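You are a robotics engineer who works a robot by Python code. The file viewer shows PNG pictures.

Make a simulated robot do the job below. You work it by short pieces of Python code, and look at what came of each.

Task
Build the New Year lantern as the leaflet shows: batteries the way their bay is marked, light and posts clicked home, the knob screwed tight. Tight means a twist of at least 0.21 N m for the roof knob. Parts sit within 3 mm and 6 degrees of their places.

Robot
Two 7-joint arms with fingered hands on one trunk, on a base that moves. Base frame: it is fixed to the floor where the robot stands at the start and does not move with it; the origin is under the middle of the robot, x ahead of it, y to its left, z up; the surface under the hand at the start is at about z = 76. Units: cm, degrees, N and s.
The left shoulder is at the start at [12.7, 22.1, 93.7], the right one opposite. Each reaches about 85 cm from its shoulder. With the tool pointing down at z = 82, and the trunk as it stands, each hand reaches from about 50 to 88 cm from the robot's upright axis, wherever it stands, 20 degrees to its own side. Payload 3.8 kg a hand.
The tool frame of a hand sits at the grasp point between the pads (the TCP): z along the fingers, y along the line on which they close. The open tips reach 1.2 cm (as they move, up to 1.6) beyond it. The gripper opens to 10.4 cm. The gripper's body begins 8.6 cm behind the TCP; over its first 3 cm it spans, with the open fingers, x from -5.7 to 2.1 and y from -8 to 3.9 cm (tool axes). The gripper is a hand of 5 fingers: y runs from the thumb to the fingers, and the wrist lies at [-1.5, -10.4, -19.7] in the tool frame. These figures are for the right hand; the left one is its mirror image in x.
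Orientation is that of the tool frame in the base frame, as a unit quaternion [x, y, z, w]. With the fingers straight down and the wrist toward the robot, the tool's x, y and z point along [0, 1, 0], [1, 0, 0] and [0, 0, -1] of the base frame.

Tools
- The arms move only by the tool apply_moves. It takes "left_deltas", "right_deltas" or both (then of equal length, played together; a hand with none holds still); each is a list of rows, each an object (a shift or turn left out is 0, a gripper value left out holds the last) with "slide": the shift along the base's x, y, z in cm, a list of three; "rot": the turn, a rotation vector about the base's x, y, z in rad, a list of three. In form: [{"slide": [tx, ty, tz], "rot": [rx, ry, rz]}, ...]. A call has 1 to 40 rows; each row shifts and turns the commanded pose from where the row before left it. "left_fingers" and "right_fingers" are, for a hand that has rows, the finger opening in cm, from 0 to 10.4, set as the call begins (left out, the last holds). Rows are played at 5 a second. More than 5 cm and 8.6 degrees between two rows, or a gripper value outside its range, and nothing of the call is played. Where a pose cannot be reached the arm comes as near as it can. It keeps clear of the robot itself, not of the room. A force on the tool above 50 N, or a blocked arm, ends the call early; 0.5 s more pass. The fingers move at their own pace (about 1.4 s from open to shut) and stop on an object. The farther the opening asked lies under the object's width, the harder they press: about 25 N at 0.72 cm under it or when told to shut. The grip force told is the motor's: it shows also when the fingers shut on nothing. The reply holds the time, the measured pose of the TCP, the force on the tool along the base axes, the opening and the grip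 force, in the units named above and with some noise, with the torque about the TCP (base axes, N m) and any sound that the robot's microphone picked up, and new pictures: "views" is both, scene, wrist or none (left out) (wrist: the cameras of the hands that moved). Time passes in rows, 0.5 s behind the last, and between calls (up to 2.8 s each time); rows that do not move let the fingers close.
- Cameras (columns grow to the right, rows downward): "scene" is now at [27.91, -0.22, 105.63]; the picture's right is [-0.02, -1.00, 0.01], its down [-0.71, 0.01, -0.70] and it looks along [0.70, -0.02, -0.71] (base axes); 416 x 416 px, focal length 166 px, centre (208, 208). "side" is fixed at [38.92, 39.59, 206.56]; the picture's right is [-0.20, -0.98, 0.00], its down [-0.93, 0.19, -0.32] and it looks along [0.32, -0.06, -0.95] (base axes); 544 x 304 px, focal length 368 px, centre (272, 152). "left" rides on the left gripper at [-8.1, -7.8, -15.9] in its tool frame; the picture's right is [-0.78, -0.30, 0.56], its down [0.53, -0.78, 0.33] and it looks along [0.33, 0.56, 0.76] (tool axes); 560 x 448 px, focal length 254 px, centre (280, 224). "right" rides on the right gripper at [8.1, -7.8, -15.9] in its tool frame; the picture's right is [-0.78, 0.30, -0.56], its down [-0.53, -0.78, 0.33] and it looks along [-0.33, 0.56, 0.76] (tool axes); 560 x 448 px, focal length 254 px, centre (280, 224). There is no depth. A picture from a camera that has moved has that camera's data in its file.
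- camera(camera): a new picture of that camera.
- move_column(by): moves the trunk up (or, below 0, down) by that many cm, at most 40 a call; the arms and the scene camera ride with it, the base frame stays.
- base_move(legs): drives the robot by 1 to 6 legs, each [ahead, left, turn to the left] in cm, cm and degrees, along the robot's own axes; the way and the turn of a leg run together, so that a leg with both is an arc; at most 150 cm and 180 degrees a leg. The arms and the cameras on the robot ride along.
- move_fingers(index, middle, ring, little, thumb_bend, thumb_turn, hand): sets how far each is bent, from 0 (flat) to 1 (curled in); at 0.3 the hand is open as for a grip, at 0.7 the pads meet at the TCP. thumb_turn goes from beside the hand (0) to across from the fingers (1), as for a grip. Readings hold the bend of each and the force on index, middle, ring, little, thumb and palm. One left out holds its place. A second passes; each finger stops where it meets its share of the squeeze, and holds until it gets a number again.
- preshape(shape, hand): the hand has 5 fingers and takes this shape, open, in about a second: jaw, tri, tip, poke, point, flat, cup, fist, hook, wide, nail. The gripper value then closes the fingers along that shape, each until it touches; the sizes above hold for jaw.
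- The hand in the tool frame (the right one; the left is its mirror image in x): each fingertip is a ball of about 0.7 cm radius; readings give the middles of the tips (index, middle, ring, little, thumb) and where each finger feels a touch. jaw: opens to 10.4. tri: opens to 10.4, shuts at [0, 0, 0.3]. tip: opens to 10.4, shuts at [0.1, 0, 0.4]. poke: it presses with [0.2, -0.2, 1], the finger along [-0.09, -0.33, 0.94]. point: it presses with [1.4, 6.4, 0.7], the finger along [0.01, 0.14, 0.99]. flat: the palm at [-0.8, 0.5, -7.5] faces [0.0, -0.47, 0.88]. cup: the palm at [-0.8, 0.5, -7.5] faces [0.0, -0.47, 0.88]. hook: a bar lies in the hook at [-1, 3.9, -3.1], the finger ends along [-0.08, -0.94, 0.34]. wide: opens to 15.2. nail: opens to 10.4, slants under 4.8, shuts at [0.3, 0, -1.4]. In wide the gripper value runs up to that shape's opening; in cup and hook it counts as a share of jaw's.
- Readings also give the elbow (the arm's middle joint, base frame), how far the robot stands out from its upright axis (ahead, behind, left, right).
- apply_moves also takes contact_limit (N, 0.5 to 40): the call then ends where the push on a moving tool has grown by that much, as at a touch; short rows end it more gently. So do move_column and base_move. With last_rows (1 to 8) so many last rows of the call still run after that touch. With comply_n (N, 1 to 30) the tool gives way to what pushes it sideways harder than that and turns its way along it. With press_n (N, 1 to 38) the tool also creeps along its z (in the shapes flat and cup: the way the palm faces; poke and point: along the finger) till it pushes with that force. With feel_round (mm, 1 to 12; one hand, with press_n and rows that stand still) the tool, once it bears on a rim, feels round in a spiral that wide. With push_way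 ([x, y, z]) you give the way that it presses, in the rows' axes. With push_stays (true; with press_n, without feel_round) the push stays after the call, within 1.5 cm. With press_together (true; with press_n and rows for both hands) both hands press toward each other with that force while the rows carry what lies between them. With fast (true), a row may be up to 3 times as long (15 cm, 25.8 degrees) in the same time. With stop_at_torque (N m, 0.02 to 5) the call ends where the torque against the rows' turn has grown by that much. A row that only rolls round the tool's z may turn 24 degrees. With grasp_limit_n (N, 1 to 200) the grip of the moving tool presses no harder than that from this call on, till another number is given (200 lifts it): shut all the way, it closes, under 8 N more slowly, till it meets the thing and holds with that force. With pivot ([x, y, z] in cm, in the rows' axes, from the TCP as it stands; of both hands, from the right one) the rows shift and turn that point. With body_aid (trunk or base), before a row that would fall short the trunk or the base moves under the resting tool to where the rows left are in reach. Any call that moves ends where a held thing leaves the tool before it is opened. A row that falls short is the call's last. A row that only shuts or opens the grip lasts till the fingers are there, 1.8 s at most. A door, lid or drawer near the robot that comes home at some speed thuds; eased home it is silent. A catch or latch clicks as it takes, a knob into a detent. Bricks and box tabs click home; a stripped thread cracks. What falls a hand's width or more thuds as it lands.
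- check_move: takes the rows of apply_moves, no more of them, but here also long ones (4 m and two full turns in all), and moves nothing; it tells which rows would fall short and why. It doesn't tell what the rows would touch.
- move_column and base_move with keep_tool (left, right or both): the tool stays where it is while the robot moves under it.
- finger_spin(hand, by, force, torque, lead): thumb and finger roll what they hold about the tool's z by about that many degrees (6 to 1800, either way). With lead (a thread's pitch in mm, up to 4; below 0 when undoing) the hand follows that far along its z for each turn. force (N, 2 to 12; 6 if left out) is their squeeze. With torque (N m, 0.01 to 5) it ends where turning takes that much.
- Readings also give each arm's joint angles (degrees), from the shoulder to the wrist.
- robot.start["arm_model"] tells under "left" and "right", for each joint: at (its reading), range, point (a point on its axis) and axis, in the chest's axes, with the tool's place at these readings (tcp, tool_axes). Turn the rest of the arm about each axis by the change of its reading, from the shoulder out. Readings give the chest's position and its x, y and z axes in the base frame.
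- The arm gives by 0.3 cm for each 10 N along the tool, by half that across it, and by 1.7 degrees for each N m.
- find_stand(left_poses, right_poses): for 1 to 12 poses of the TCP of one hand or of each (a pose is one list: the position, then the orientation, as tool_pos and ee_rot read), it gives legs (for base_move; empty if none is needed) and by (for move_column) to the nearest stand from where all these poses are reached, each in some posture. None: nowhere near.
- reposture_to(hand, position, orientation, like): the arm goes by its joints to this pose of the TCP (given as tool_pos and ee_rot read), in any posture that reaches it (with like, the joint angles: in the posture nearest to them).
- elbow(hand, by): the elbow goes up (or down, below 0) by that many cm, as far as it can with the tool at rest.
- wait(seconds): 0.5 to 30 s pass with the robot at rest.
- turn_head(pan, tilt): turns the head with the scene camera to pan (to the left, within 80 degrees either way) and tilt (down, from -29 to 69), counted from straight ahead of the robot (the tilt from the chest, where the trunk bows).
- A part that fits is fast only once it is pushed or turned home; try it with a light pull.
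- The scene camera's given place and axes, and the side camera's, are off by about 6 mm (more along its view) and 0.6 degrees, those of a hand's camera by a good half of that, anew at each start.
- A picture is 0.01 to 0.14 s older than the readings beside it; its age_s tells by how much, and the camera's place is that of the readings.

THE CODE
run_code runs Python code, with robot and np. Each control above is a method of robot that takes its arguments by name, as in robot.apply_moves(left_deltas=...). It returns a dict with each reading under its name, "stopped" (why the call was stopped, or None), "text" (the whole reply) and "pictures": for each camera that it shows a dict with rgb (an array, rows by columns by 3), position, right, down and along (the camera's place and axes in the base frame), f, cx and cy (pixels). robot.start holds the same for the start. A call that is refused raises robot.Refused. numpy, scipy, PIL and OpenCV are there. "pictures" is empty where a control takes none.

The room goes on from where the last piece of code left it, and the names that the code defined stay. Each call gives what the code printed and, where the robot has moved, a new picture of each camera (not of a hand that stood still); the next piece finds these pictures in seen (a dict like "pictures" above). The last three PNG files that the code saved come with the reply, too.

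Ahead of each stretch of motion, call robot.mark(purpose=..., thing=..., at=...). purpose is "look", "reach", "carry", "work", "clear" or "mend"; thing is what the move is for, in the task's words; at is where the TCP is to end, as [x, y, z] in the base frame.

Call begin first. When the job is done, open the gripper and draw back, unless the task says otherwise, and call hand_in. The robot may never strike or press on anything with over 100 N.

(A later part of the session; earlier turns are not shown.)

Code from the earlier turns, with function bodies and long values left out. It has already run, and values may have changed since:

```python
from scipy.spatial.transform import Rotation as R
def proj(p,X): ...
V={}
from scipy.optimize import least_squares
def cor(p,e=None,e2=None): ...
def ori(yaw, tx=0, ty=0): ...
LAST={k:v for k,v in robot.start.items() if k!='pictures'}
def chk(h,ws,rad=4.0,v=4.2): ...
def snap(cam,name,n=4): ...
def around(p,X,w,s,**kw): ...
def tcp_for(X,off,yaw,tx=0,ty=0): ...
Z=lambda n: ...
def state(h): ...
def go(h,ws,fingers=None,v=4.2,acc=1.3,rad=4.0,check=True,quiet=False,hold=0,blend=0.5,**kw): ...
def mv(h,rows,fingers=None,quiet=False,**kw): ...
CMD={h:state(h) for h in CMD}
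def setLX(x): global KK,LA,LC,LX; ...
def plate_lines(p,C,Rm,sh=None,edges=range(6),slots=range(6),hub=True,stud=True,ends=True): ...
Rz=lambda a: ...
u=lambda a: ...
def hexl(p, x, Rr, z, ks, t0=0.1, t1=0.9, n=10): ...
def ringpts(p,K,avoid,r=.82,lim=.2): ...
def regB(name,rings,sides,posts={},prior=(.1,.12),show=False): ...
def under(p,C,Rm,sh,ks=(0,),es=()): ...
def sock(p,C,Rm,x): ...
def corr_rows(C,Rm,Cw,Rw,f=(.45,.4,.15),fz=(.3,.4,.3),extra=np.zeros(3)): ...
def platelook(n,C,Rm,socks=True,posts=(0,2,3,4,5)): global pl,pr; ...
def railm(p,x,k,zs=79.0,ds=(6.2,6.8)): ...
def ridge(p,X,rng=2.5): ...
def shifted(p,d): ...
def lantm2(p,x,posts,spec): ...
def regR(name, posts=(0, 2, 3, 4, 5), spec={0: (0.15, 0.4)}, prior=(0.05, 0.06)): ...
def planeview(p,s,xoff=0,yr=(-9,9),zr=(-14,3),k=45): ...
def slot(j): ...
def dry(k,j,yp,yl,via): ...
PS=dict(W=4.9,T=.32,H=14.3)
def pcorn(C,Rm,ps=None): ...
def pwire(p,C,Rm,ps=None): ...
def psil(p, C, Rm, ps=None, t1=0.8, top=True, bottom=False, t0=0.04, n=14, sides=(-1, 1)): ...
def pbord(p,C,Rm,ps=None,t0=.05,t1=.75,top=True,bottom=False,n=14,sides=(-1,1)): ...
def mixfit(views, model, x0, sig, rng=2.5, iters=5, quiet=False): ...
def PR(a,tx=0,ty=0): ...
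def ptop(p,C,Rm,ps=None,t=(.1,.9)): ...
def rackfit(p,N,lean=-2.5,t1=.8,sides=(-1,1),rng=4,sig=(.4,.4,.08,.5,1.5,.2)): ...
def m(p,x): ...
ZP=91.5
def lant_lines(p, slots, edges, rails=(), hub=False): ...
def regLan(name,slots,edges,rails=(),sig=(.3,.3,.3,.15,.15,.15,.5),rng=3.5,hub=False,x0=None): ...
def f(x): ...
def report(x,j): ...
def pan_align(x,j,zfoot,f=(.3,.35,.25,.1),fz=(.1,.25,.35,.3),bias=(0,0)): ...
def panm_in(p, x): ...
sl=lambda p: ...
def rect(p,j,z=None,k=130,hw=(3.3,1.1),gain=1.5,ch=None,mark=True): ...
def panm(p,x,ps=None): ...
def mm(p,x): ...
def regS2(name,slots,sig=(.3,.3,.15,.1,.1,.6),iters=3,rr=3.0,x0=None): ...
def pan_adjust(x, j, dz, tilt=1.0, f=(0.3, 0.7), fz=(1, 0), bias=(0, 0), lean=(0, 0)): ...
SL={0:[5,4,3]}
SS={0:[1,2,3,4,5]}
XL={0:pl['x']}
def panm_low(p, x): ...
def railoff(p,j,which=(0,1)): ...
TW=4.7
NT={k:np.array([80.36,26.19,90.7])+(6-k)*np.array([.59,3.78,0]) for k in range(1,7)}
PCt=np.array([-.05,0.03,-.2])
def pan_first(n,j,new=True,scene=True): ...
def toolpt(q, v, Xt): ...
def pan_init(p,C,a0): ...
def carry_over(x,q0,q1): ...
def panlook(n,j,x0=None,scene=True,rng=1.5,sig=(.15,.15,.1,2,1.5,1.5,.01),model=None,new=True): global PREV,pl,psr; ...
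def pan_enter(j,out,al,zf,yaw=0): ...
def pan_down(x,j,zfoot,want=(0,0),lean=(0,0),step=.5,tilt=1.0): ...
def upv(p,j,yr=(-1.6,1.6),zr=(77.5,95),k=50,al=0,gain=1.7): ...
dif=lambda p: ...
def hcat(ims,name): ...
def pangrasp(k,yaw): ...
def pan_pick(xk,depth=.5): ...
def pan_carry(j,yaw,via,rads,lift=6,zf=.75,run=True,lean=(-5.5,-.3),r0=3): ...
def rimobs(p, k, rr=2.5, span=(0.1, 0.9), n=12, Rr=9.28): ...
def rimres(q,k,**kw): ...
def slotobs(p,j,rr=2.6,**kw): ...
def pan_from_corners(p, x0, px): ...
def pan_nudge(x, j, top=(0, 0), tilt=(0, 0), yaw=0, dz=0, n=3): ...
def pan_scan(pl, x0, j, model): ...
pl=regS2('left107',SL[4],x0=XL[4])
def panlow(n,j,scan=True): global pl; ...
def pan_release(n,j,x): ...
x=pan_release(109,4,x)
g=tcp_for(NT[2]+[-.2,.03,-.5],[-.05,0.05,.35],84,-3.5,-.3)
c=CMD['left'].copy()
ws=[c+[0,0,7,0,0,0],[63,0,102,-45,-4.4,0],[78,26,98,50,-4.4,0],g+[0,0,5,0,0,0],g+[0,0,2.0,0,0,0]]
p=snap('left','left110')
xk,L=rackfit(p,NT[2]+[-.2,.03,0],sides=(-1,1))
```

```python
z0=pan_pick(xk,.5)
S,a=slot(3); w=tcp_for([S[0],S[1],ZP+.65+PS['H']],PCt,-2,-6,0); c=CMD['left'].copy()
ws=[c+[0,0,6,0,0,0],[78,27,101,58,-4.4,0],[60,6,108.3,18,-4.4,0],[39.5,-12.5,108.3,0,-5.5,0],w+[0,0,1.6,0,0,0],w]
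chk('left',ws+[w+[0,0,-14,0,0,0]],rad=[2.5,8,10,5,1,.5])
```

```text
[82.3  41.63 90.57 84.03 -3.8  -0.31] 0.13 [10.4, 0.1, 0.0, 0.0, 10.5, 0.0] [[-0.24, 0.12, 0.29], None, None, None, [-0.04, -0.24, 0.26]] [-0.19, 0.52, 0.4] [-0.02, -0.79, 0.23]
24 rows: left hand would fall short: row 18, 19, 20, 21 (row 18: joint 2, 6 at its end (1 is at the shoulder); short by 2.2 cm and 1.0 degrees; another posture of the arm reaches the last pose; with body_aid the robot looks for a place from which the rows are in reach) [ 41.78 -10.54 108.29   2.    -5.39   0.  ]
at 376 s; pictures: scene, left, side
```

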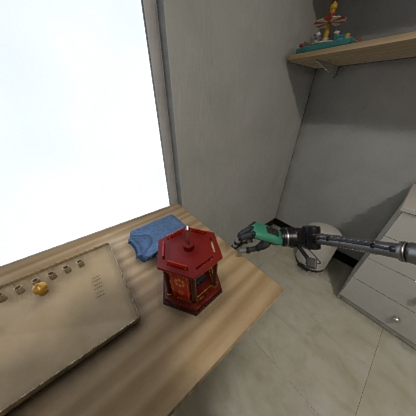

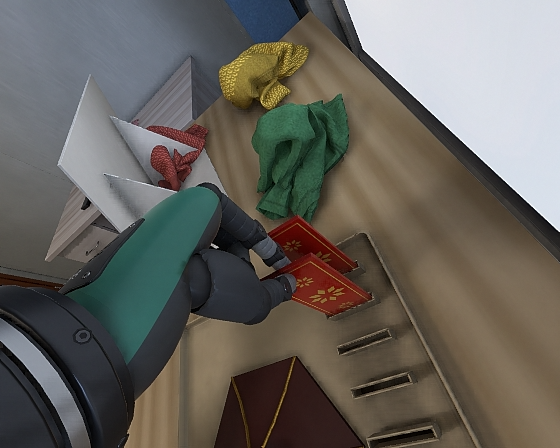

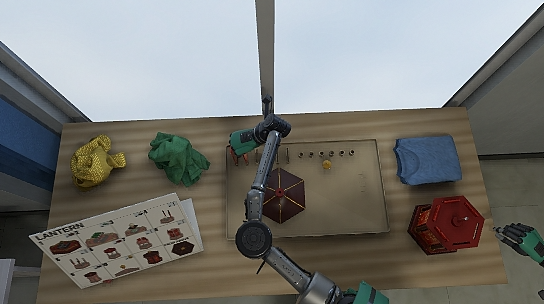

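```python
for y1,y2,z2 in ((10,-15,108),(0,-25,108),(0,-35,108),(-10,-20,107.6)):
  for zt in (1.2,):
    ws=[c+[0,0,6,0,0,0],[78,27,101,58,-4.4,0],[60,6,108,y1,-4.4,0],[39.5,-12.5,z2,y2,-5.5,0],w+[0,0,zt,0,0,0],w]
    chk('left',ws+[w+[0,0,-14,0,0,0]],rad=[2.5,8,10,5,1,.5])
print(w); print([ (j['range']) for j in robot.start['arm_model']['left']['joints']] if 'joints' in robot.start['arm_model']['left'] else robot.start['arm_model']['left'])
```

```text
24 rows: left hand would fall short: row 19, 20, 21 (row 19: joint 2, 6 at its end (1 is at the shoulder); short by 3.4 cm and 1.0 degrees; another posture of the arm reaches the last pose; with body_aid the robot looks for a place from which the rows are in reach) [ 39.23 -13.77 107.91 -11.32  -5.61   0.  ]
26 rows: left hand would fall short: row 20, 21, 22, 23 (row 20: joint 2 at its end (1 is at the shoulder); short by 2.1 cm and 1.0 degrees; another posture of the arm reaches the last pose; with body_aid the robot looks for a place from which the rows are in reach) [ 39.05 -13.95 107.9  -18.94  -5.62   0.  ]
27 rows: left hand would fall short: row 20, 21, 22, 23, 24 (row 20: joint 2 at its end (1 is at the shoulder); short by 0.6 cm and 1.0 degrees; another posture of the arm reaches the last pose; with body_aid the robot looks for a place from which the rows are in reach) [ 38.95 -14.01 107.91 -26.75  -5.62   0.  ]
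26 rows: every row is in reach 
[ 37.22 -18.62 106.43  -2.    -6.     0.  ]
{'at': [70.52, 82.01, 9.43, 134.73, 97.51, -108.66, 45.97], 'range': [[-66.0, 170.0], [-23.0, 147.0], [-147.0, 147.0], [2.0, 144.0], [-164.0, 164.0], [-115.0, 115.0], [-172.0, 172.0]], 'point': [[3.96, 15.2, 0.01], [3.96, 22.1, 0.02], [5.1, 30.78, -0.39], [8.3, 51.09, 1.58], [9.29, 46.07, 11.21], [10.01, 30.89, 27.53], [14.85, 30.89, 24.91]], 'axis': [[0.0, -1.0, -0.0001], [0.3332, -0.0001, 0.9429], [-0.131, -0.9903, 0.0462], [0.9757, -0.1371, -0.171], [-0.0326, 0.6807, -0.7318], [-0.3424, -0.6955, -0.6317], [-0.8792, 0.0, 0.4765]], 'slides': [False, False, False, False, False, False, False], 'tcp': [27.71, 29.39, 13.92], 'tool_axes': [[-0.0003, 1.0, -0.0005], [0.9097, 0.0005, 0.4153], [0.4153, -0.0004, -0.9097]]}
at 376 s; pictures: scene, side
```

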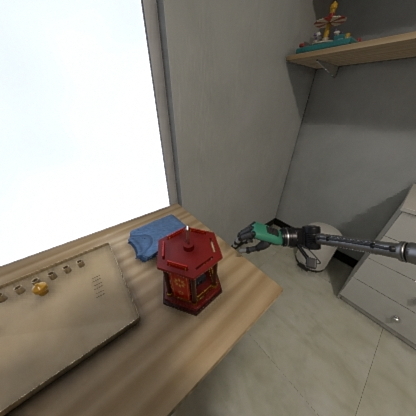

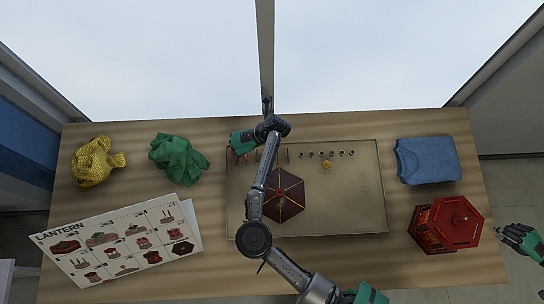

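```python
print([k for k in LAST.keys()])
AM={h:robot.start['arm_model'][h] for h in ('left','right')}
print(LAST.get('chest_position'),LAST.get('chest_axes'),LAST.get('chest'))
```

```text
['stopped', 'text', 'time', 'left_tool_pos', 'left_ee_rot', 'left_contact_force', 'left_torque', 'left_grip_width', 'left_grip_force', 'left_shape', 'left_bend', 'left_finger forces', 'left_fingertips', 'left_joint angles', 'left_elbow', 'right_tool_pos', 'right_ee_rot', 'right_contact_force', 'right_torque', 'right_grip_width', 'right_grip_force', 'right_shape', 'right_bend', 'right_finger forces', 'right_fingertips', 'right_joint angles', 'right_elbow', 'trunk travel left (down, up)', 'robot x, y, heading', 'stands out', 'chest position', 'chest axes', 'head pan, tilt', 'arm_model', "right joints allow a turn about the tool's z of", 'right_touch', 'left_mean force', 'right_mean force', 'stopped in row 5 (right hand)', 'stopped in row 4 (right hand)', 'heard', 'the right hand was carried 2.3 cm aside', "left joints allow a turn about the tool's z of", 'left_touch', 'stopped in row 25 (left hand)', 'stopped in row 5 (left hand)', 'stopped in row 7 (left hand)', 'stopped in row 6 (left hand)', 'stopped in row 9 (left hand)']
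None None None
at 376 s; pictures: none, as the robot has not moved
```

```python
print(LAST['chest position'],LAST['chest axes'],LAST['left_joint angles'],LAST['trunk travel left (down, up)'])
def FK(h,q,dz=0):
    m=AM[h]; P=np.array(m['point'],float); A=np.array(m['axis'],float); Rm=R.identity(); t=np.zeros(3); pts=[]
    for k in range(7):
        pts.append(Rm.apply(P[k])+t)
        Rk=R.from_rotvec(A[k]/np.linalg.norm(A[k])*np.radians(q[k]-m['at'][k])); tk=P[k]-Rk.apply(P[k]); t=Rm.apply(tk)+t; Rm=Rm*Rk
    Cm=np.array(LAST['chest axes'],float).T; cp=np.array(LAST['chest position'],float)+[0,0,dz]
    return cp+Cm@(Rm.apply(m['tcp'])+t), R.from_matrix(Cm@Rm.as_matrix()@np.array(m['tool_axes']).T), cp+np.array(pts)@Cm.T
pq,Rq,pts=FK('left',LAST['left_joint angles']); print(pq,state('left'),np.degrees((Rq*ori(*state('left')[3:]).inv()).as_rotvec()))
def IKs(h,w,n=40,dz=0,seed=0):
    rg=np.array(AM[h]['range']); rs=np.random.RandomState(seed); out=[]; Rw=ori(*w[3:])
    def f(q):
        p_,R_,_=FK(h,q,dz); return np.r_[p_-w[:3],np.degrees((R_*Rw.inv()).as_rotvec())*.5]
    for k in range(n):
        s=least_squares(f,rs.uniform(rg[:,0],rg[:,1]),bounds=(rg[:,0],rg[:,1]),max_nfev=60)
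        if s.cost<.01: out.append(np.r_[s.x,np.minimum(s.x-rg[:,0],rg[:,1]-s.x).min(),FK(h,s.x,dz)[2][3]])
    return np.array(sorted(out,key=lambda r:r[0]))
np.set_printoptions(linewidth=160)
print(np.round(IKs('left',w,30),0))
```

```text
[8.0, 11.55, 109.88] [[0.6752, -0.7081, -0.2067], [0.7237, 0.6901, -0.0001], [0.1427, -0.1495, 0.9784]] [90.4, 92.1, -78.2, 73.4, 51.5, -104.0, 106.6] [-17.5, 28.2]
[82.42 41.68 90.54] [82.3  41.63 90.57 84.03 -3.8  -0.31] [-0.07  0.03 -0.11]
[[ 136.   12.  -94.  102.  -91.  114.  -55.    1.   46.    9.  125.]
 [ 137.   12.  -95.  102.  -90.  114.  -55.    1.   46.    9.  126.]
 [ 138.   12.  -96.  102.   91. -113.  125.    2.   45.    9.  126.]
 [ 138.   12.  -96.  102.  -89.  112.  -55.    3.   45.    9.  126.]
 [ 142.   11. -100.  102.   94. -109.  125.    6.   44.   10.  128.]
 [ 144.   11. -102.  102.   96. -107.  125.    8.   44.   10.  128.]
 [ 145.   11. -102.  102.   97. -106.  125.    9.   44.   10.  129.]
 [ 161.    5. -117.  102.  111.  -91.  121.    9.   38.   12.  134.]
 [ 170.    0. -124.  102.  -61.   83.  -62.    0.   34.   13.  135.]]
at 376 s; pictures: none, as the robot has not moved
```

```python
ws=[c+[0,0,6,0,0,0],[78,27,101,58,-4.4,0],[60,6,108,-10,-4.4,0],[39.5,-12.5,107.7,-20,-5.5,0],w+[0,0,1.2,0,0,0],w]
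robot.mark(purpose='carry',thing='panel',at=[float(w[0]),float(w[1]),93.1])
r=go('left',ws,rad=[2.5,8,10,5,1],v=4.2,acc=.8,hold=3,blend=0)
p=snap('left','left111'); snap('scene','scene111'); snap('right','right111')
L=[proj(p,np.array([slot(j)[0]+[0,0,ZP]+Rz(slot(j)[1]).apply([0,s_*2.7,0]) for s_ in (-1,1)])) for j in range(6)]
hcat([around(p,np.r_[LX[:2],ZP],90,5,gain=1.3,lines=L),around(cor(V['right111']),np.r_[LX[:2],95],110,4,gain=1.3)],'a.png')
```

```text
Traceback (most recent call last):
  File "code218", line 3, in <module>
    r=go('left',ws,rad=[2.5,8,10,5,1],v=4.2,acc=.8,hold=3,blend=0)
  File "code37", line 8, in go
    if 'every row is in reach' not in c['text']: raise RuntimeError(c['text'])
                                                 ^^^^^^^^^^^^^^^^^^^^^^^^^^^^^
RuntimeError: left hand would fall short: row 23, 24, 25, 26, 27 (row 23: joint 2 at its end (1 is at the shoulder); short by 2.1 cm and 2.0 degrees; another posture of the arm reaches the last pose; with body_aid the robot looks for a place from which the rows are in reach)
left fingertips at the last pose, as now bent (base frame): [[37.8, -19.0, 106.1], [36.3, -17.9, 112.0], [36.0, -16.2, 112.6], [36.0, -15.1, 113.1], [36.5, -18.7, 106.1]]
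at 376 s; pictures: scene, side
```

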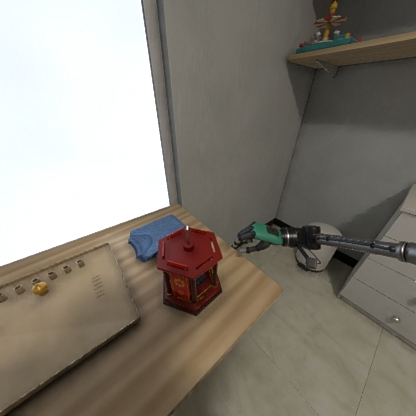

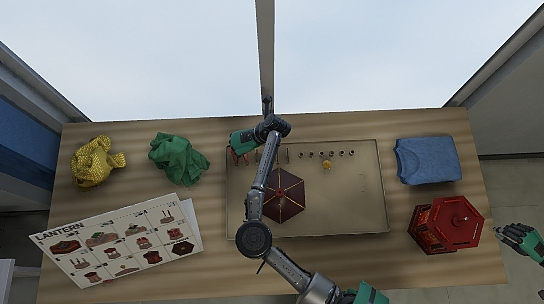

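```python
w2=tcp_for([S[0],S[1],ZP+.65+PS['H']],PCt,-182,-6,0)
print(np.round(IKs('left',w2,24),0)); print(np.round(IKs('left',w2-[0,0,13.4,0,0,0],24),0))
for ws in ([c+[0,0,6,0,0,0],[78,27,101,58,-4.4,0],[66,6,108.3,-50,-4.4,0],[50,-7,108.3,-120,-4.4,0],[39,-12.5,108.3,-165,-5.5,0],w2+[0,0,1.5,0,0,0],w2],):
    chk('left',ws+[w2+[0,0,-14,0,0,0]],rad=[2.5,8,10,8,5,1,.5])
```

```text
[[  91.   12.  -43.   76.  112. -115.  -60.    0.   50.    6.  106.]
 [  92.   13.  -44.   76.  113. -114.  -60.    1.   50.    6.  106.]
 [  94.   15.  -49.   76.  116. -111.  -61.    4.   50.    7.  107.]
 [ 111.   23.  -76.   76.  -43.   99.  109.   16.   52.   10.  114.]
 [ 114.   24.  -80.   76.  -40.   97.  107.   18.   52.   11.  115.]
 [ 121.   25.  -91.   76.  148.  -93.  -78.   16.   52.   11.  118.]
 [ 135.   22. -112.   76.  164.  -89.  -88.    0.   49.   12.  123.]
 [ 154.    6. -147.   76. -163.  -89. -111.    0.   41.   11.  131.]]
[[  73.   15.  -44.   83.  100. -110.  -69.    5.   49.    9.   97.]
 [  82.   22.  -58.   84.  111. -101.  -71.   14.   51.   11.  101.]
 [  91.   26.  -71.   83.  121.  -94.  -75.   21.   53.   11.  105.]
 [  94.   27.  -75.   84.  -56.   91.  104.   24.   53.   12.  106.]
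 [ 111.   28.  -98.   83.  141.  -81.  -85.   23.   53.   12.  113.]
 [ 118.   26. -109.   83.  150.  -78.  -90.   14.   52.   12.  116.]]
40 rows: every row is in reach
at 376 s; pictures: scene, side
```

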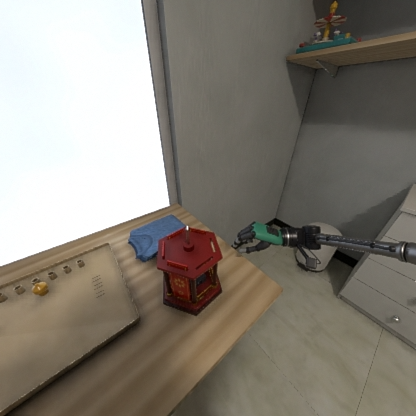

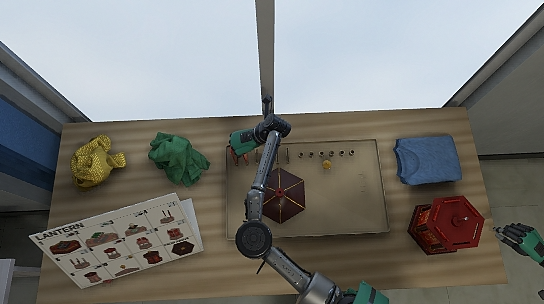

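```python
for n in range(72,93):
    k=f'left{n}'
    if k in V: print(n,V[k]['st']['left'])
ks=[f'left{n}' for n in range(72,91) if f'left{n}' in V and V[f'left{n}']['st']['left'][2]<93.6 and V[f'left{n}']['st']['left'][1]<0]
print(ks)
hcat([around(cor(V[ks[0]]),np.r_[LX[:2],95],110,4,gain=1.4),around(cor(V[ks[0].replace('left','right')]),np.r_[LX[:2],92],110,4,gain=1.4) if ks[0].replace('left','right') in V else np.zeros((10,10,3),np.uint8)],'a.png')
```

```text
72 [ 80.32  26.18  90.29 -98.7   -4.11   0.28]
73 [ 80.47  26.18  90.52 -98.66  -4.09   0.29]
74 [  50.06  -19.98  106.81 -185.49   -4.12    0.14]
75 [  50.29  -20.11  106.38 -178.54   -4.53   -0.92]
76 [  50.06  -20.08  106.3  -178.56   -4.49   -0.91]
77 [  49.84  -20.05  104.8  -180.9    -4.47   -0.82]
78 [  50.08  -20.18   95.43 -180.88   -4.48   -0.86]
79 [  50.17  -19.99   93.12 -180.89   -4.5    -0.87]
80 [  50.19  -20.     93.1  -180.88   -4.5    -0.87]
81 [ 80.99  30.04  92.48 -94.02  -4.35  -0.07]
82 [ 46.29 -25.25 106.47 -61.09  -4.82  -0.62]
83 [ 46.24 -24.99 106.09 -58.3   -8.46   0.61]
84 [ 46.44 -25.03 104.23 -58.26  -8.65   0.53]
85 [ 46.28 -25.38  93.9  -58.35  -9.19   0.81]
86 [ 46.42 -25.01  93.09 -58.32  -9.25   0.85]
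87 [ 46.43 -25.12  93.23 -58.31  -9.28   0.77]
88 [ 46.41 -25.32  93.06 -58.32  -7.05   1.06]
89 [ 46.43 -25.31  93.11 -58.3   -6.53   0.81]
90 [ 81.73  33.88  92.48 -94.12  -4.05  -0.01]
91 [  47.35  -14.04  106.5  -120.94   -5.39   -0.1 ]
92 [  47.75  -14.28  106.07 -135.73   -6.41    0.25]
['left79', 'left80', 'left86', 'left87', 'left88', 'left89']
at 376 s; pictures: a.png
```

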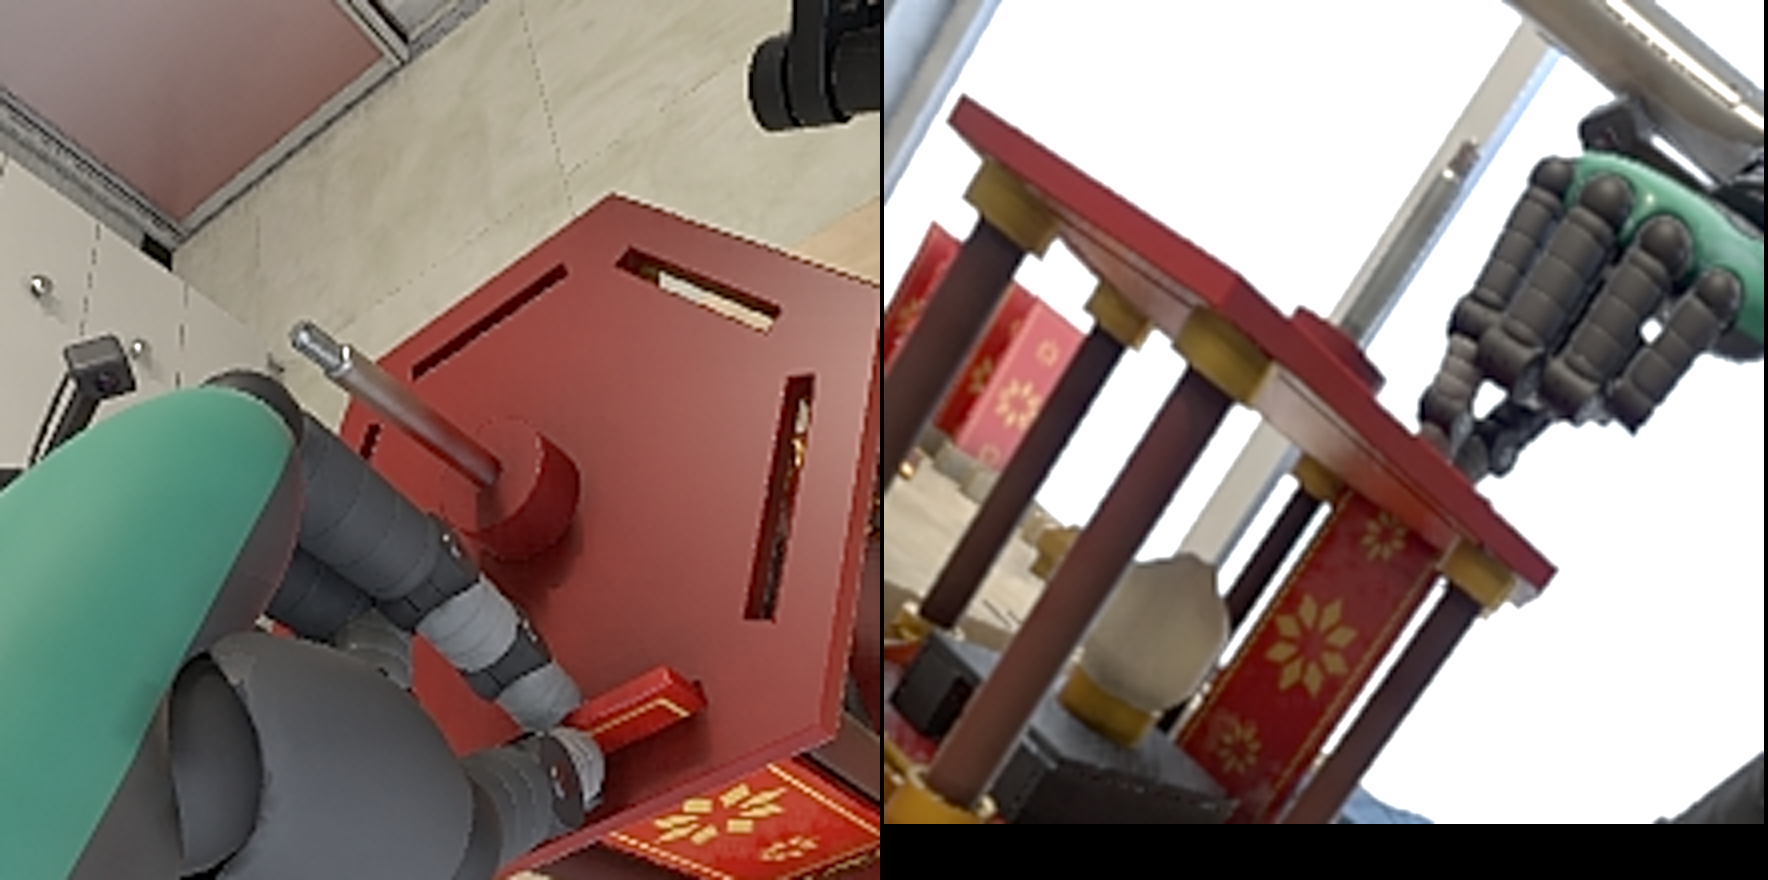

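```python
w=w2
ws=[c+[0,0,6,0,0,0],[78,27,101,45,-4.4,0],[66,6,108.3,-50,-4.4,0],[50,-7,108.3,-120,-4.4,0],[39,-12.5,108.3,-165,-5.5,0],w+[0,0,1.5,0,0,0],w]
robot.mark(purpose='carry',thing='panel',at=[float(w[0]),float(w[1]),93.1])
r=go('left',ws,rad=[2.5,8,10,8,5,1],v=4.4,acc=.9,hold=2,blend=0)
p=snap('left','left111'); snap('scene','scene111'); snap('right','right111')
L=[proj(p,np.array([slot(j)[0]+[0,0,ZP]+Rz(slot(j)[1]).apply([0,s_*2.7,0]) for s_ in (-1,1)])) for j in range(6)]
hcat([around(p,np.r_[slot(3)[0][:2],ZP],90,5,gain=1.3,lines=L),around(cor(V['right111']),np.r_[LX[:2],95],110,4,gain=1.3)],'a.png')
```

```text
err [ 0.12 -0.05 -0.1  -0.01 -0.04  0.21]
left [  37.35  -18.77  106.32 -182.01   -6.04    0.21] F [-0.9, -0.2, -1.1] mean [-0.11, 0.41, -0.69] T [-0.06, -0.06, -0.03] w 0.13 g 12.5 ff [10.8, 0.0, 0.1, 0.0, 10.8, 0.1] 
   q [103.9, 21.6, -65.5, 75.7, 129.2, -102.7, -67.3] elb [51.74, 9.25, 111.34] touch [[-0.17, 0.09, 0.39], None, None, None, [-0.26, -0.31, 0.3]]
t 385.1 stopped None
at 385 s; pictures: scene, left, side, a.png
```

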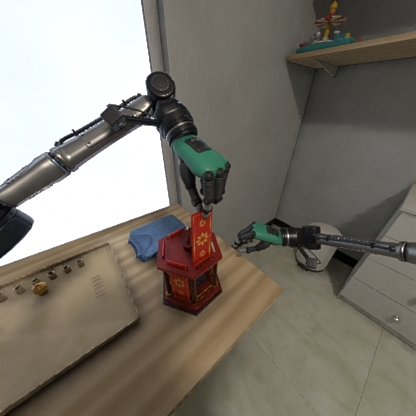

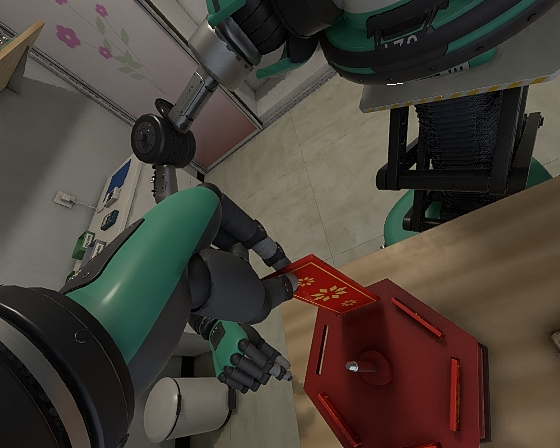

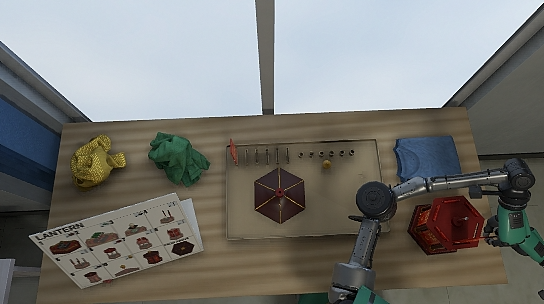

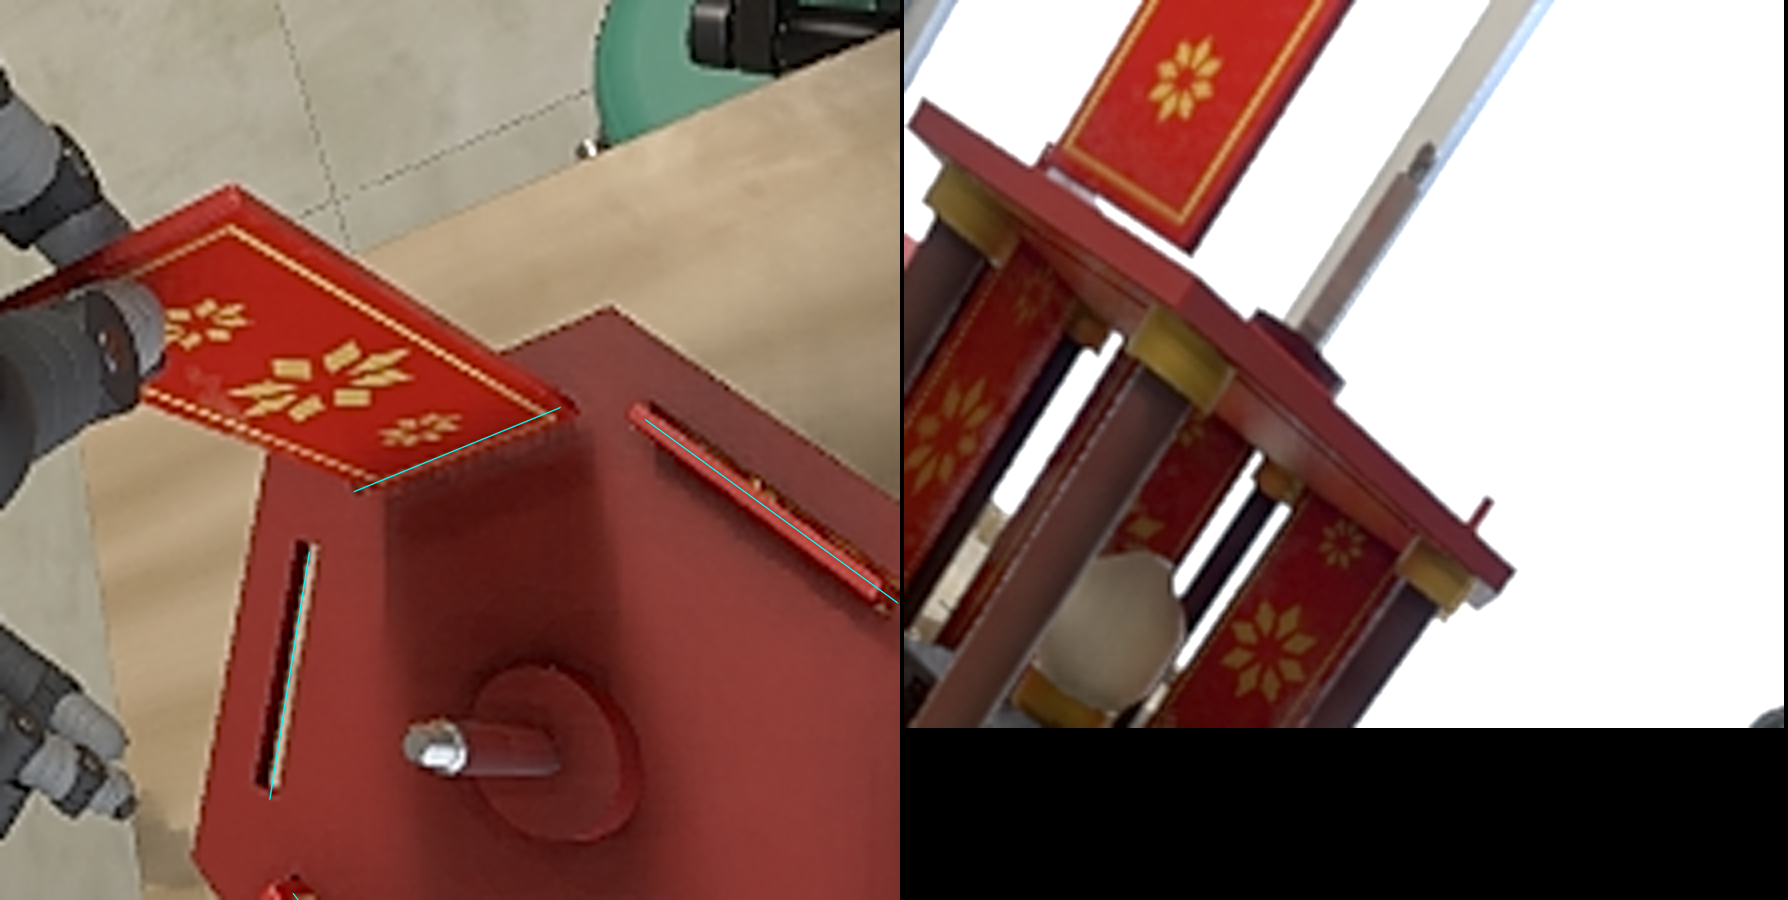

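```python
SL[3]=[2,'r2','r4','r1','r5',('r3',{'span':(.74,.95),'n':6})]; SS[3]=[2,'r2','r3','r4','r5']
q=regS2('left111',SL[3],rr=4,iters=5); XL[3]=q['x']; print([(k,rimres(q,k)) for k in (1,2,4,5)],rimres(q,3,span=(.74,.95),n=6))
s=state('left'); C=toolpt(q,V['left111'],PCt); x0=pan_init(q,C,s[3]+90-TW); x0=pan_scan(q,x0,3,panm)
x=panlook(111,3,x0,rng=1.5,new=False)
pr=regR('right111',posts=(2,3,4),spec={})
def pbox(p,x):
    C=x[:3]; Rm=PR(*x[3:6]); v=Rm.inv().apply(p['position']-C); j=1 if v[1]>0 else -1
    P=lambda a,z:C+Rm.apply([a*PS['bx'],j*PS['T']/2,-z]); b=PS['bz']; H=PS['H']
    return [proj(p,np.array([P(-1,b),P(1,b),P(1,H-b),P(-1,H-b),P(-1,b)]))]
hcat([around(pr,np.r_[slot(3)[0][:2],97],90,5,gain=1.3,lines=pbox(pr,x)+plate_lines(pr,np.r_[LX[:2],ZP],Rz(LX[2]-30),slots=[],hub=True,stud=False))],'b.png')
```

```text
left111 reg [ 0.15  0.03 -0.04  0.    0.01  0.58] med 0.14 n 80
[(1, (0.03, 0.01, 9)), (2, (0.01, 0.02, 12)), (4, (0.03, 0.02, 12)), (5, (0.02, 0.03, 11))] (0.02, 0.01, 6)
init 0.033 [ 37.57 -18.63 106.49 -87.94   1.42   1.36  14.48]
[[ 6.26 -1.   -2.75 -1.25]
 [ 6.22  0.   -2.75 -1.  ]
 [ 6.15  1.   -4.   -2.  ]]
left111 reg [ 0.15  0.02 -0.04  0.    0.01  0.57] med 0.13 n 80
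scene111 reg [-0.15  0.12  0.06 -0.02  0.01  0.35] med 0.25 n 70
fit [ 37.57 -18.55 106.52 -89.66  -2.72  -1.11  14.48] med 0.12 n 67
side 3 foot (out,along,z) [ 0.32  0.2  92.06] top [ -0.33  -0.15 106.52] yaw err 5.84
fit [ 0.07  0.11 -0.38] med res 0.26 n 80
at 385 s; pictures: a.png, b.png
```

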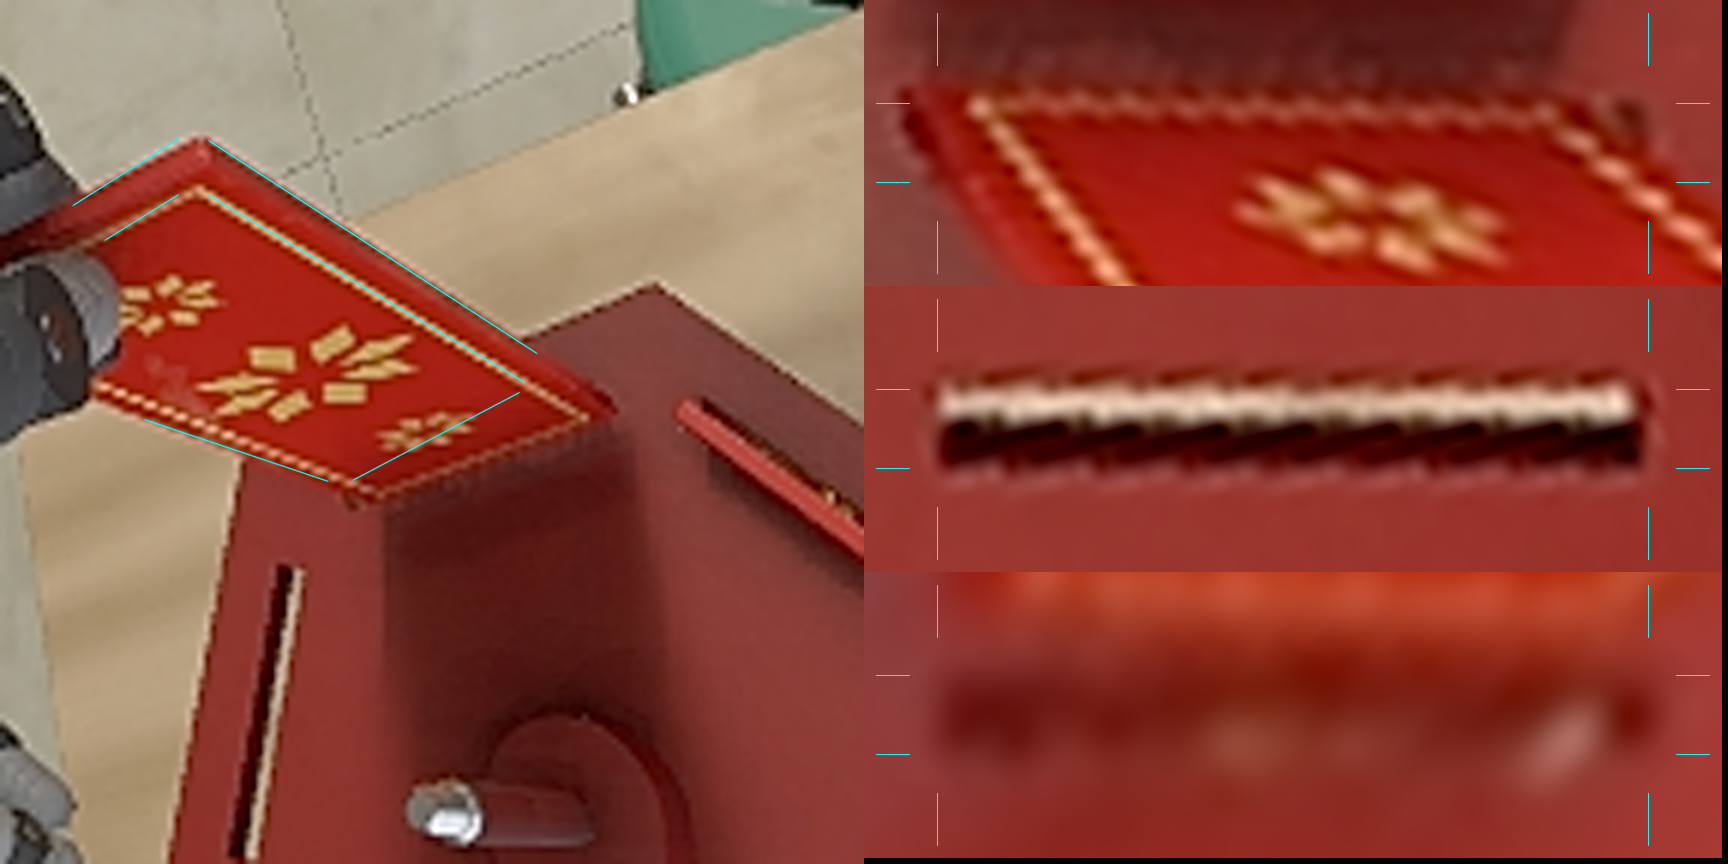

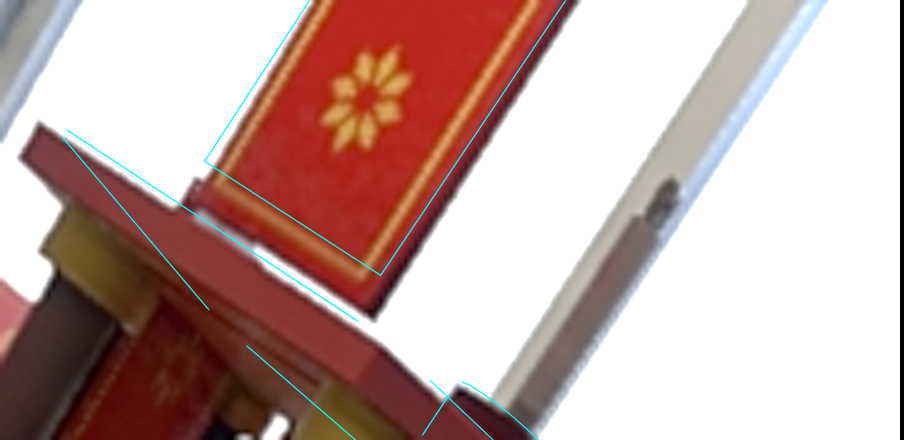

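```python
def oA(j): return np.maximum(np.floor(proj(pl,np.r_[slot(j)[0][:2],93])-72),0)
x0=pan_from_corners(pl,x,oA(3)+np.array([[588,418],[378,495]])/6); report(x0,3)
x=panlook(111,3,x0=x0,new=False)
x1=panlook(111,3,x0=x0,new=False,scene=False); x=panlook(111,3,x0=x0,new=False)
hcat([around(pr,np.r_[slot(3)[0][:2],97],90,5,gain=1.3,lines=pbox(pr,x))],'b.png')
```

```text
[-0.53  0.21  0.56 -0.17]
side 3 foot (out,along,z) [-0.36 -0.55 92.04] top [ -0.33  -0.15 106.52] yaw err -1.69
left111 reg [ 0.15  0.03 -0.04  0.    0.01  0.58] med 0.15 n 80
scene111 reg [-0.15  0.12  0.06 -0.02  0.01  0.35] med 0.25 n 70
fit [ 37.45 -18.42 106.56 -96.94   0.72   1.2   14.48] med 0.09 n 106
side 3 foot (out,along,z) [-0.39 -0.56 92.09] top [ -0.2   -0.26 106.56] yaw err -1.44
left111 reg [ 0.15  0.02 -0.04  0.    0.01  0.56] med 0.12 n 80
fit [ 37.43 -18.44 106.54 -96.94   0.76   1.24  14.48] med 0.07 n 84
side 3 foot (out,along,z) [-0.38 -0.55 92.06] top [ -0.18  -0.24 106.54] yaw err -1.44
left111 reg [ 0.15  0.03 -0.04  0.    0.01  0.57] med 0.14 n 80
scene111 reg [-0.15  0.12  0.06 -0.02  0.01  0.35] med 0.25 n 70
fit [ 37.45 -18.42 106.57 -96.96   0.72   1.2   14.48] med 0.09 n 106
side 3 foot (out,along,z) [-0.39 -0.56 92.09] top [ -0.2   -0.26 106.57] yaw err -1.46
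at 385 s; pictures: a.png, b.png
```

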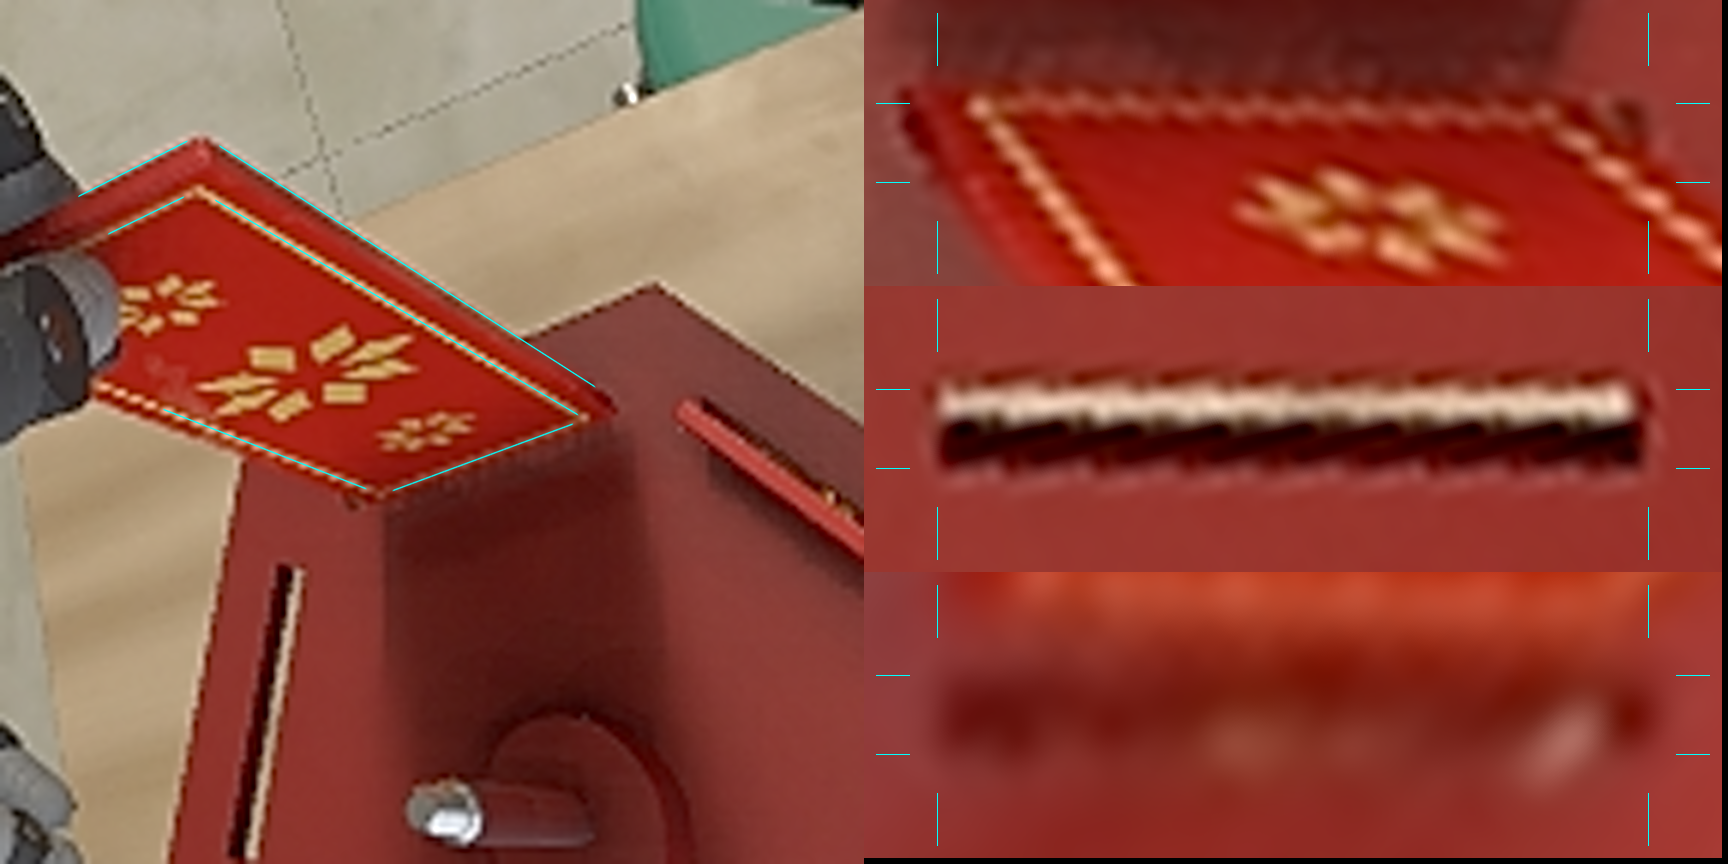

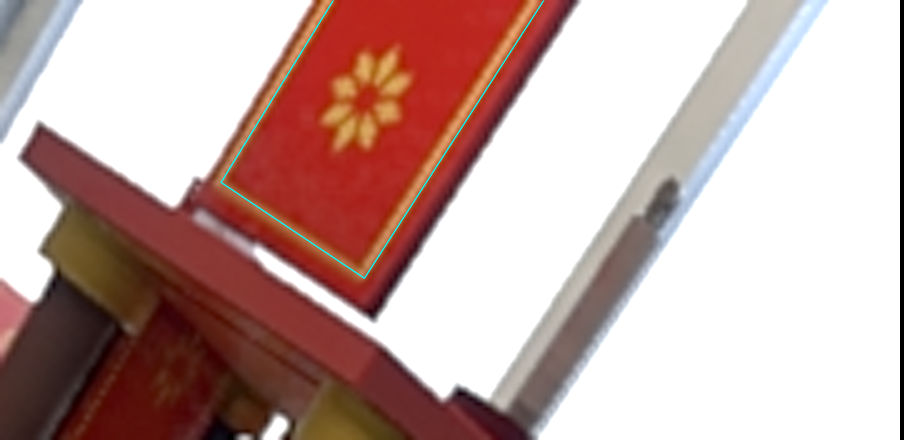

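```python
r=mv('left',pan_adjust(x,3,dz=-.2,f=(.3,.45,.25),fz=(.2,.5,.3))+Z(2),contact_limit=2.5)
x=panlook(112,3)
```

```text
rot [-1.12  0.85  1.46] shift [-0.22 -0.25 -0.19]
left [  37.21  -19.01  106.23 -180.75   -6.99    1.24] F [-0.5, -0.8, -0.1] mean [-0.34, -0.03, -0.08] T [-0.01, 0.0, -0.02] w 0.13 g 12.0 ff [10.8, 0.1, 0.0, 0.1, 10.8, 0.0] 
   q [103.1, 22.5, -64.9, 77.0, 129.1, -100.9, -66.7] elb [52.16, 9.71, 110.91] touch [[-0.22, 0.13, 0.22], None, None, None, [-0.18, -0.28, 0.29]]
t 386.3 stopped None 
left112 reg [ 0.06  0.09 -0.16  0.01 -0.01  0.71] med 0.13 n 78
rigid: side 3 foot (out,along,z) [ 0.06 -0.03 91.91] top [  0.02  -0.02 106.39] yaw err 0.06
scene112 reg [-0.16  0.13  0.06 -0.02  0.01  0.3 ] med 0.33 n 65
fit [ 37.22 -18.62 106.42 -95.73   0.11   0.32  14.48] med 0.09 n 74
side 3 foot (out,along,z) [-0.02 -0.12 91.94] top [  0.    -0.04 106.42] yaw err -0.23
at 386 s; pictures: scene, side, a.png
```

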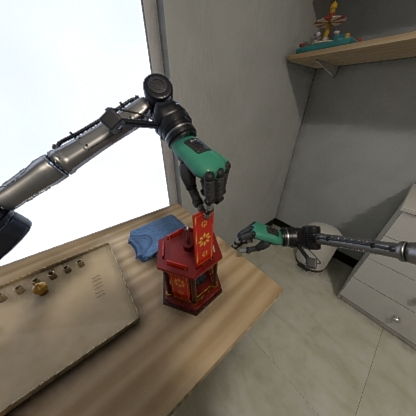

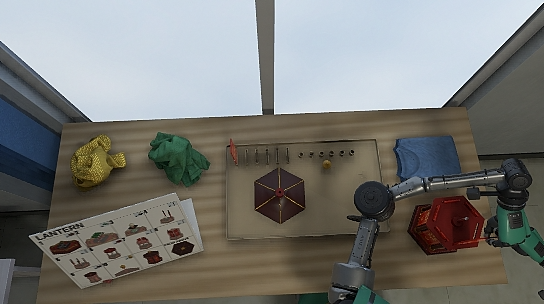

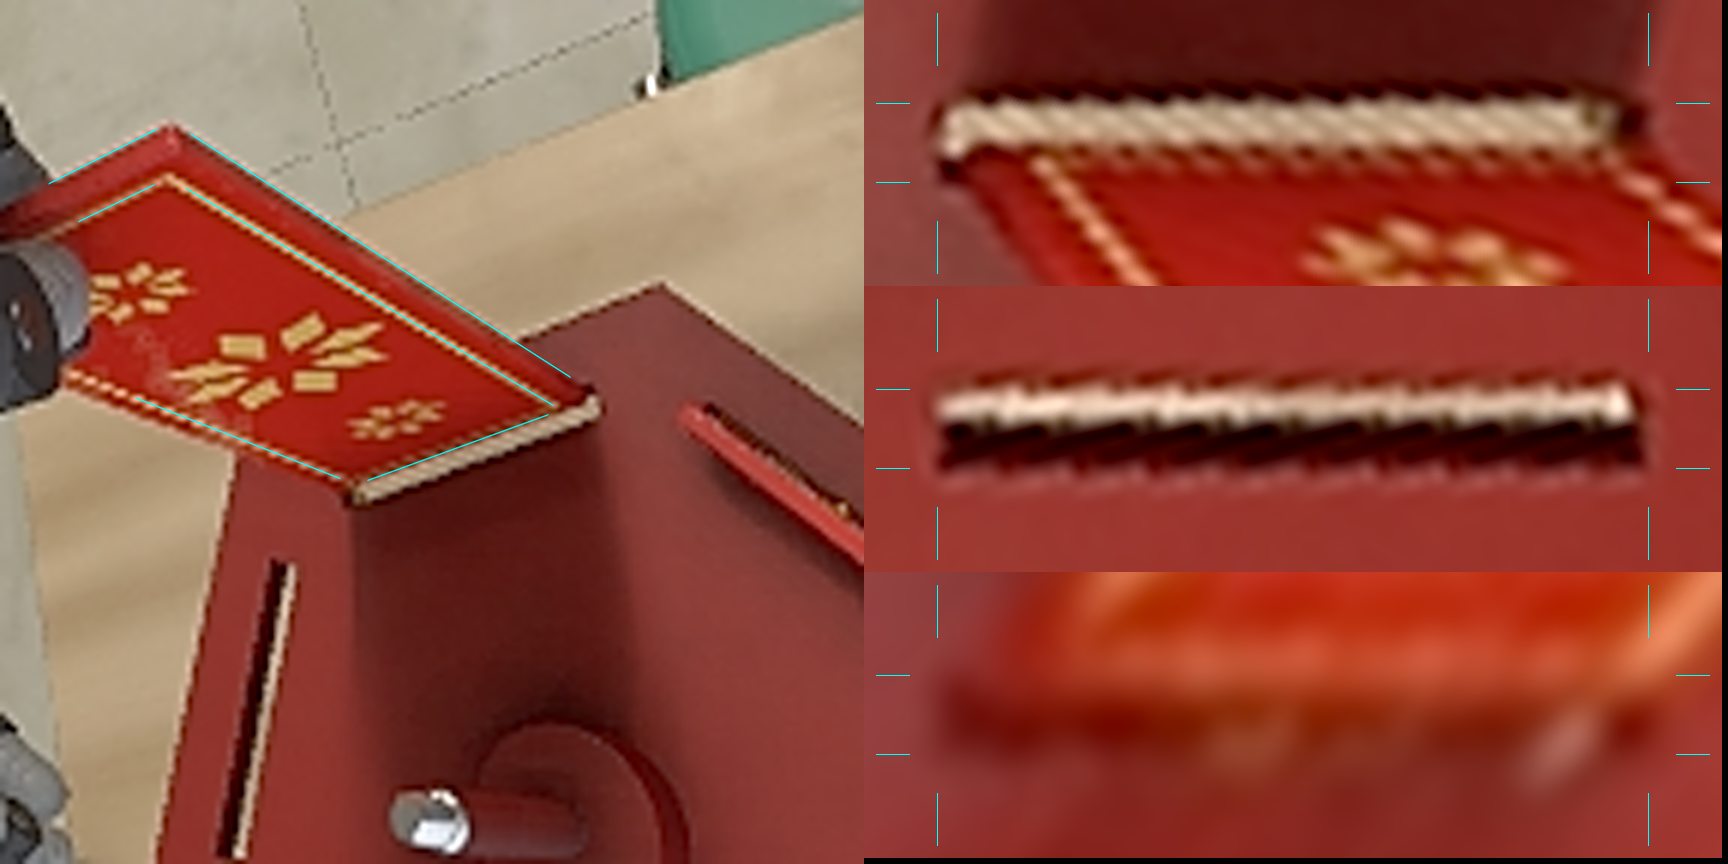

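```python
r=pan_enter(3,0.0,-0.08,91.93,yaw=0)
x=panlook(113,3,model=panm_in)
```

```text
left [  37.05  -19.02  104.48 -180.67   -6.98    1.17] F [0.0, 0.5, -0.1] mean None T [0.01, -0.01, -0.01] w 0.13 g 11.9 ff [10.8, 0.1, 0.1, 0.0, 10.9, 0.0] 
   q [102.1, 23.6, -66.5, 78.8, 128.9, -99.0, -67.6] elb [52.51, 10.17, 110.35] touch [[-0.16, 0.14, 0.33], None, None, None, [-0.17, -0.33, 0.32]]
t 388.2 stopped None 
left113 reg [ 0.12  0.03 -0.06 -0.   -0.01  0.53] med 0.15 n 77
rigid: side 3 foot (out,along,z) [ 0.09 -0.14 90.26] top [  0.12  -0.03 104.74] yaw err -0.35
scene113 reg [-0.19  0.14  0.04 -0.02  0.    0.32] med 0.27 n 64
fit [ 37.09 -18.65 104.73 -95.45   0.14   0.31  14.48] med 0.1 n 79
side 3 foot (out,along,z) [ 0.1  -0.08 90.25] top [  0.14  -0.01 104.73] yaw err 0.05
at 388 s; pictures: scene, left, side, a.png
```

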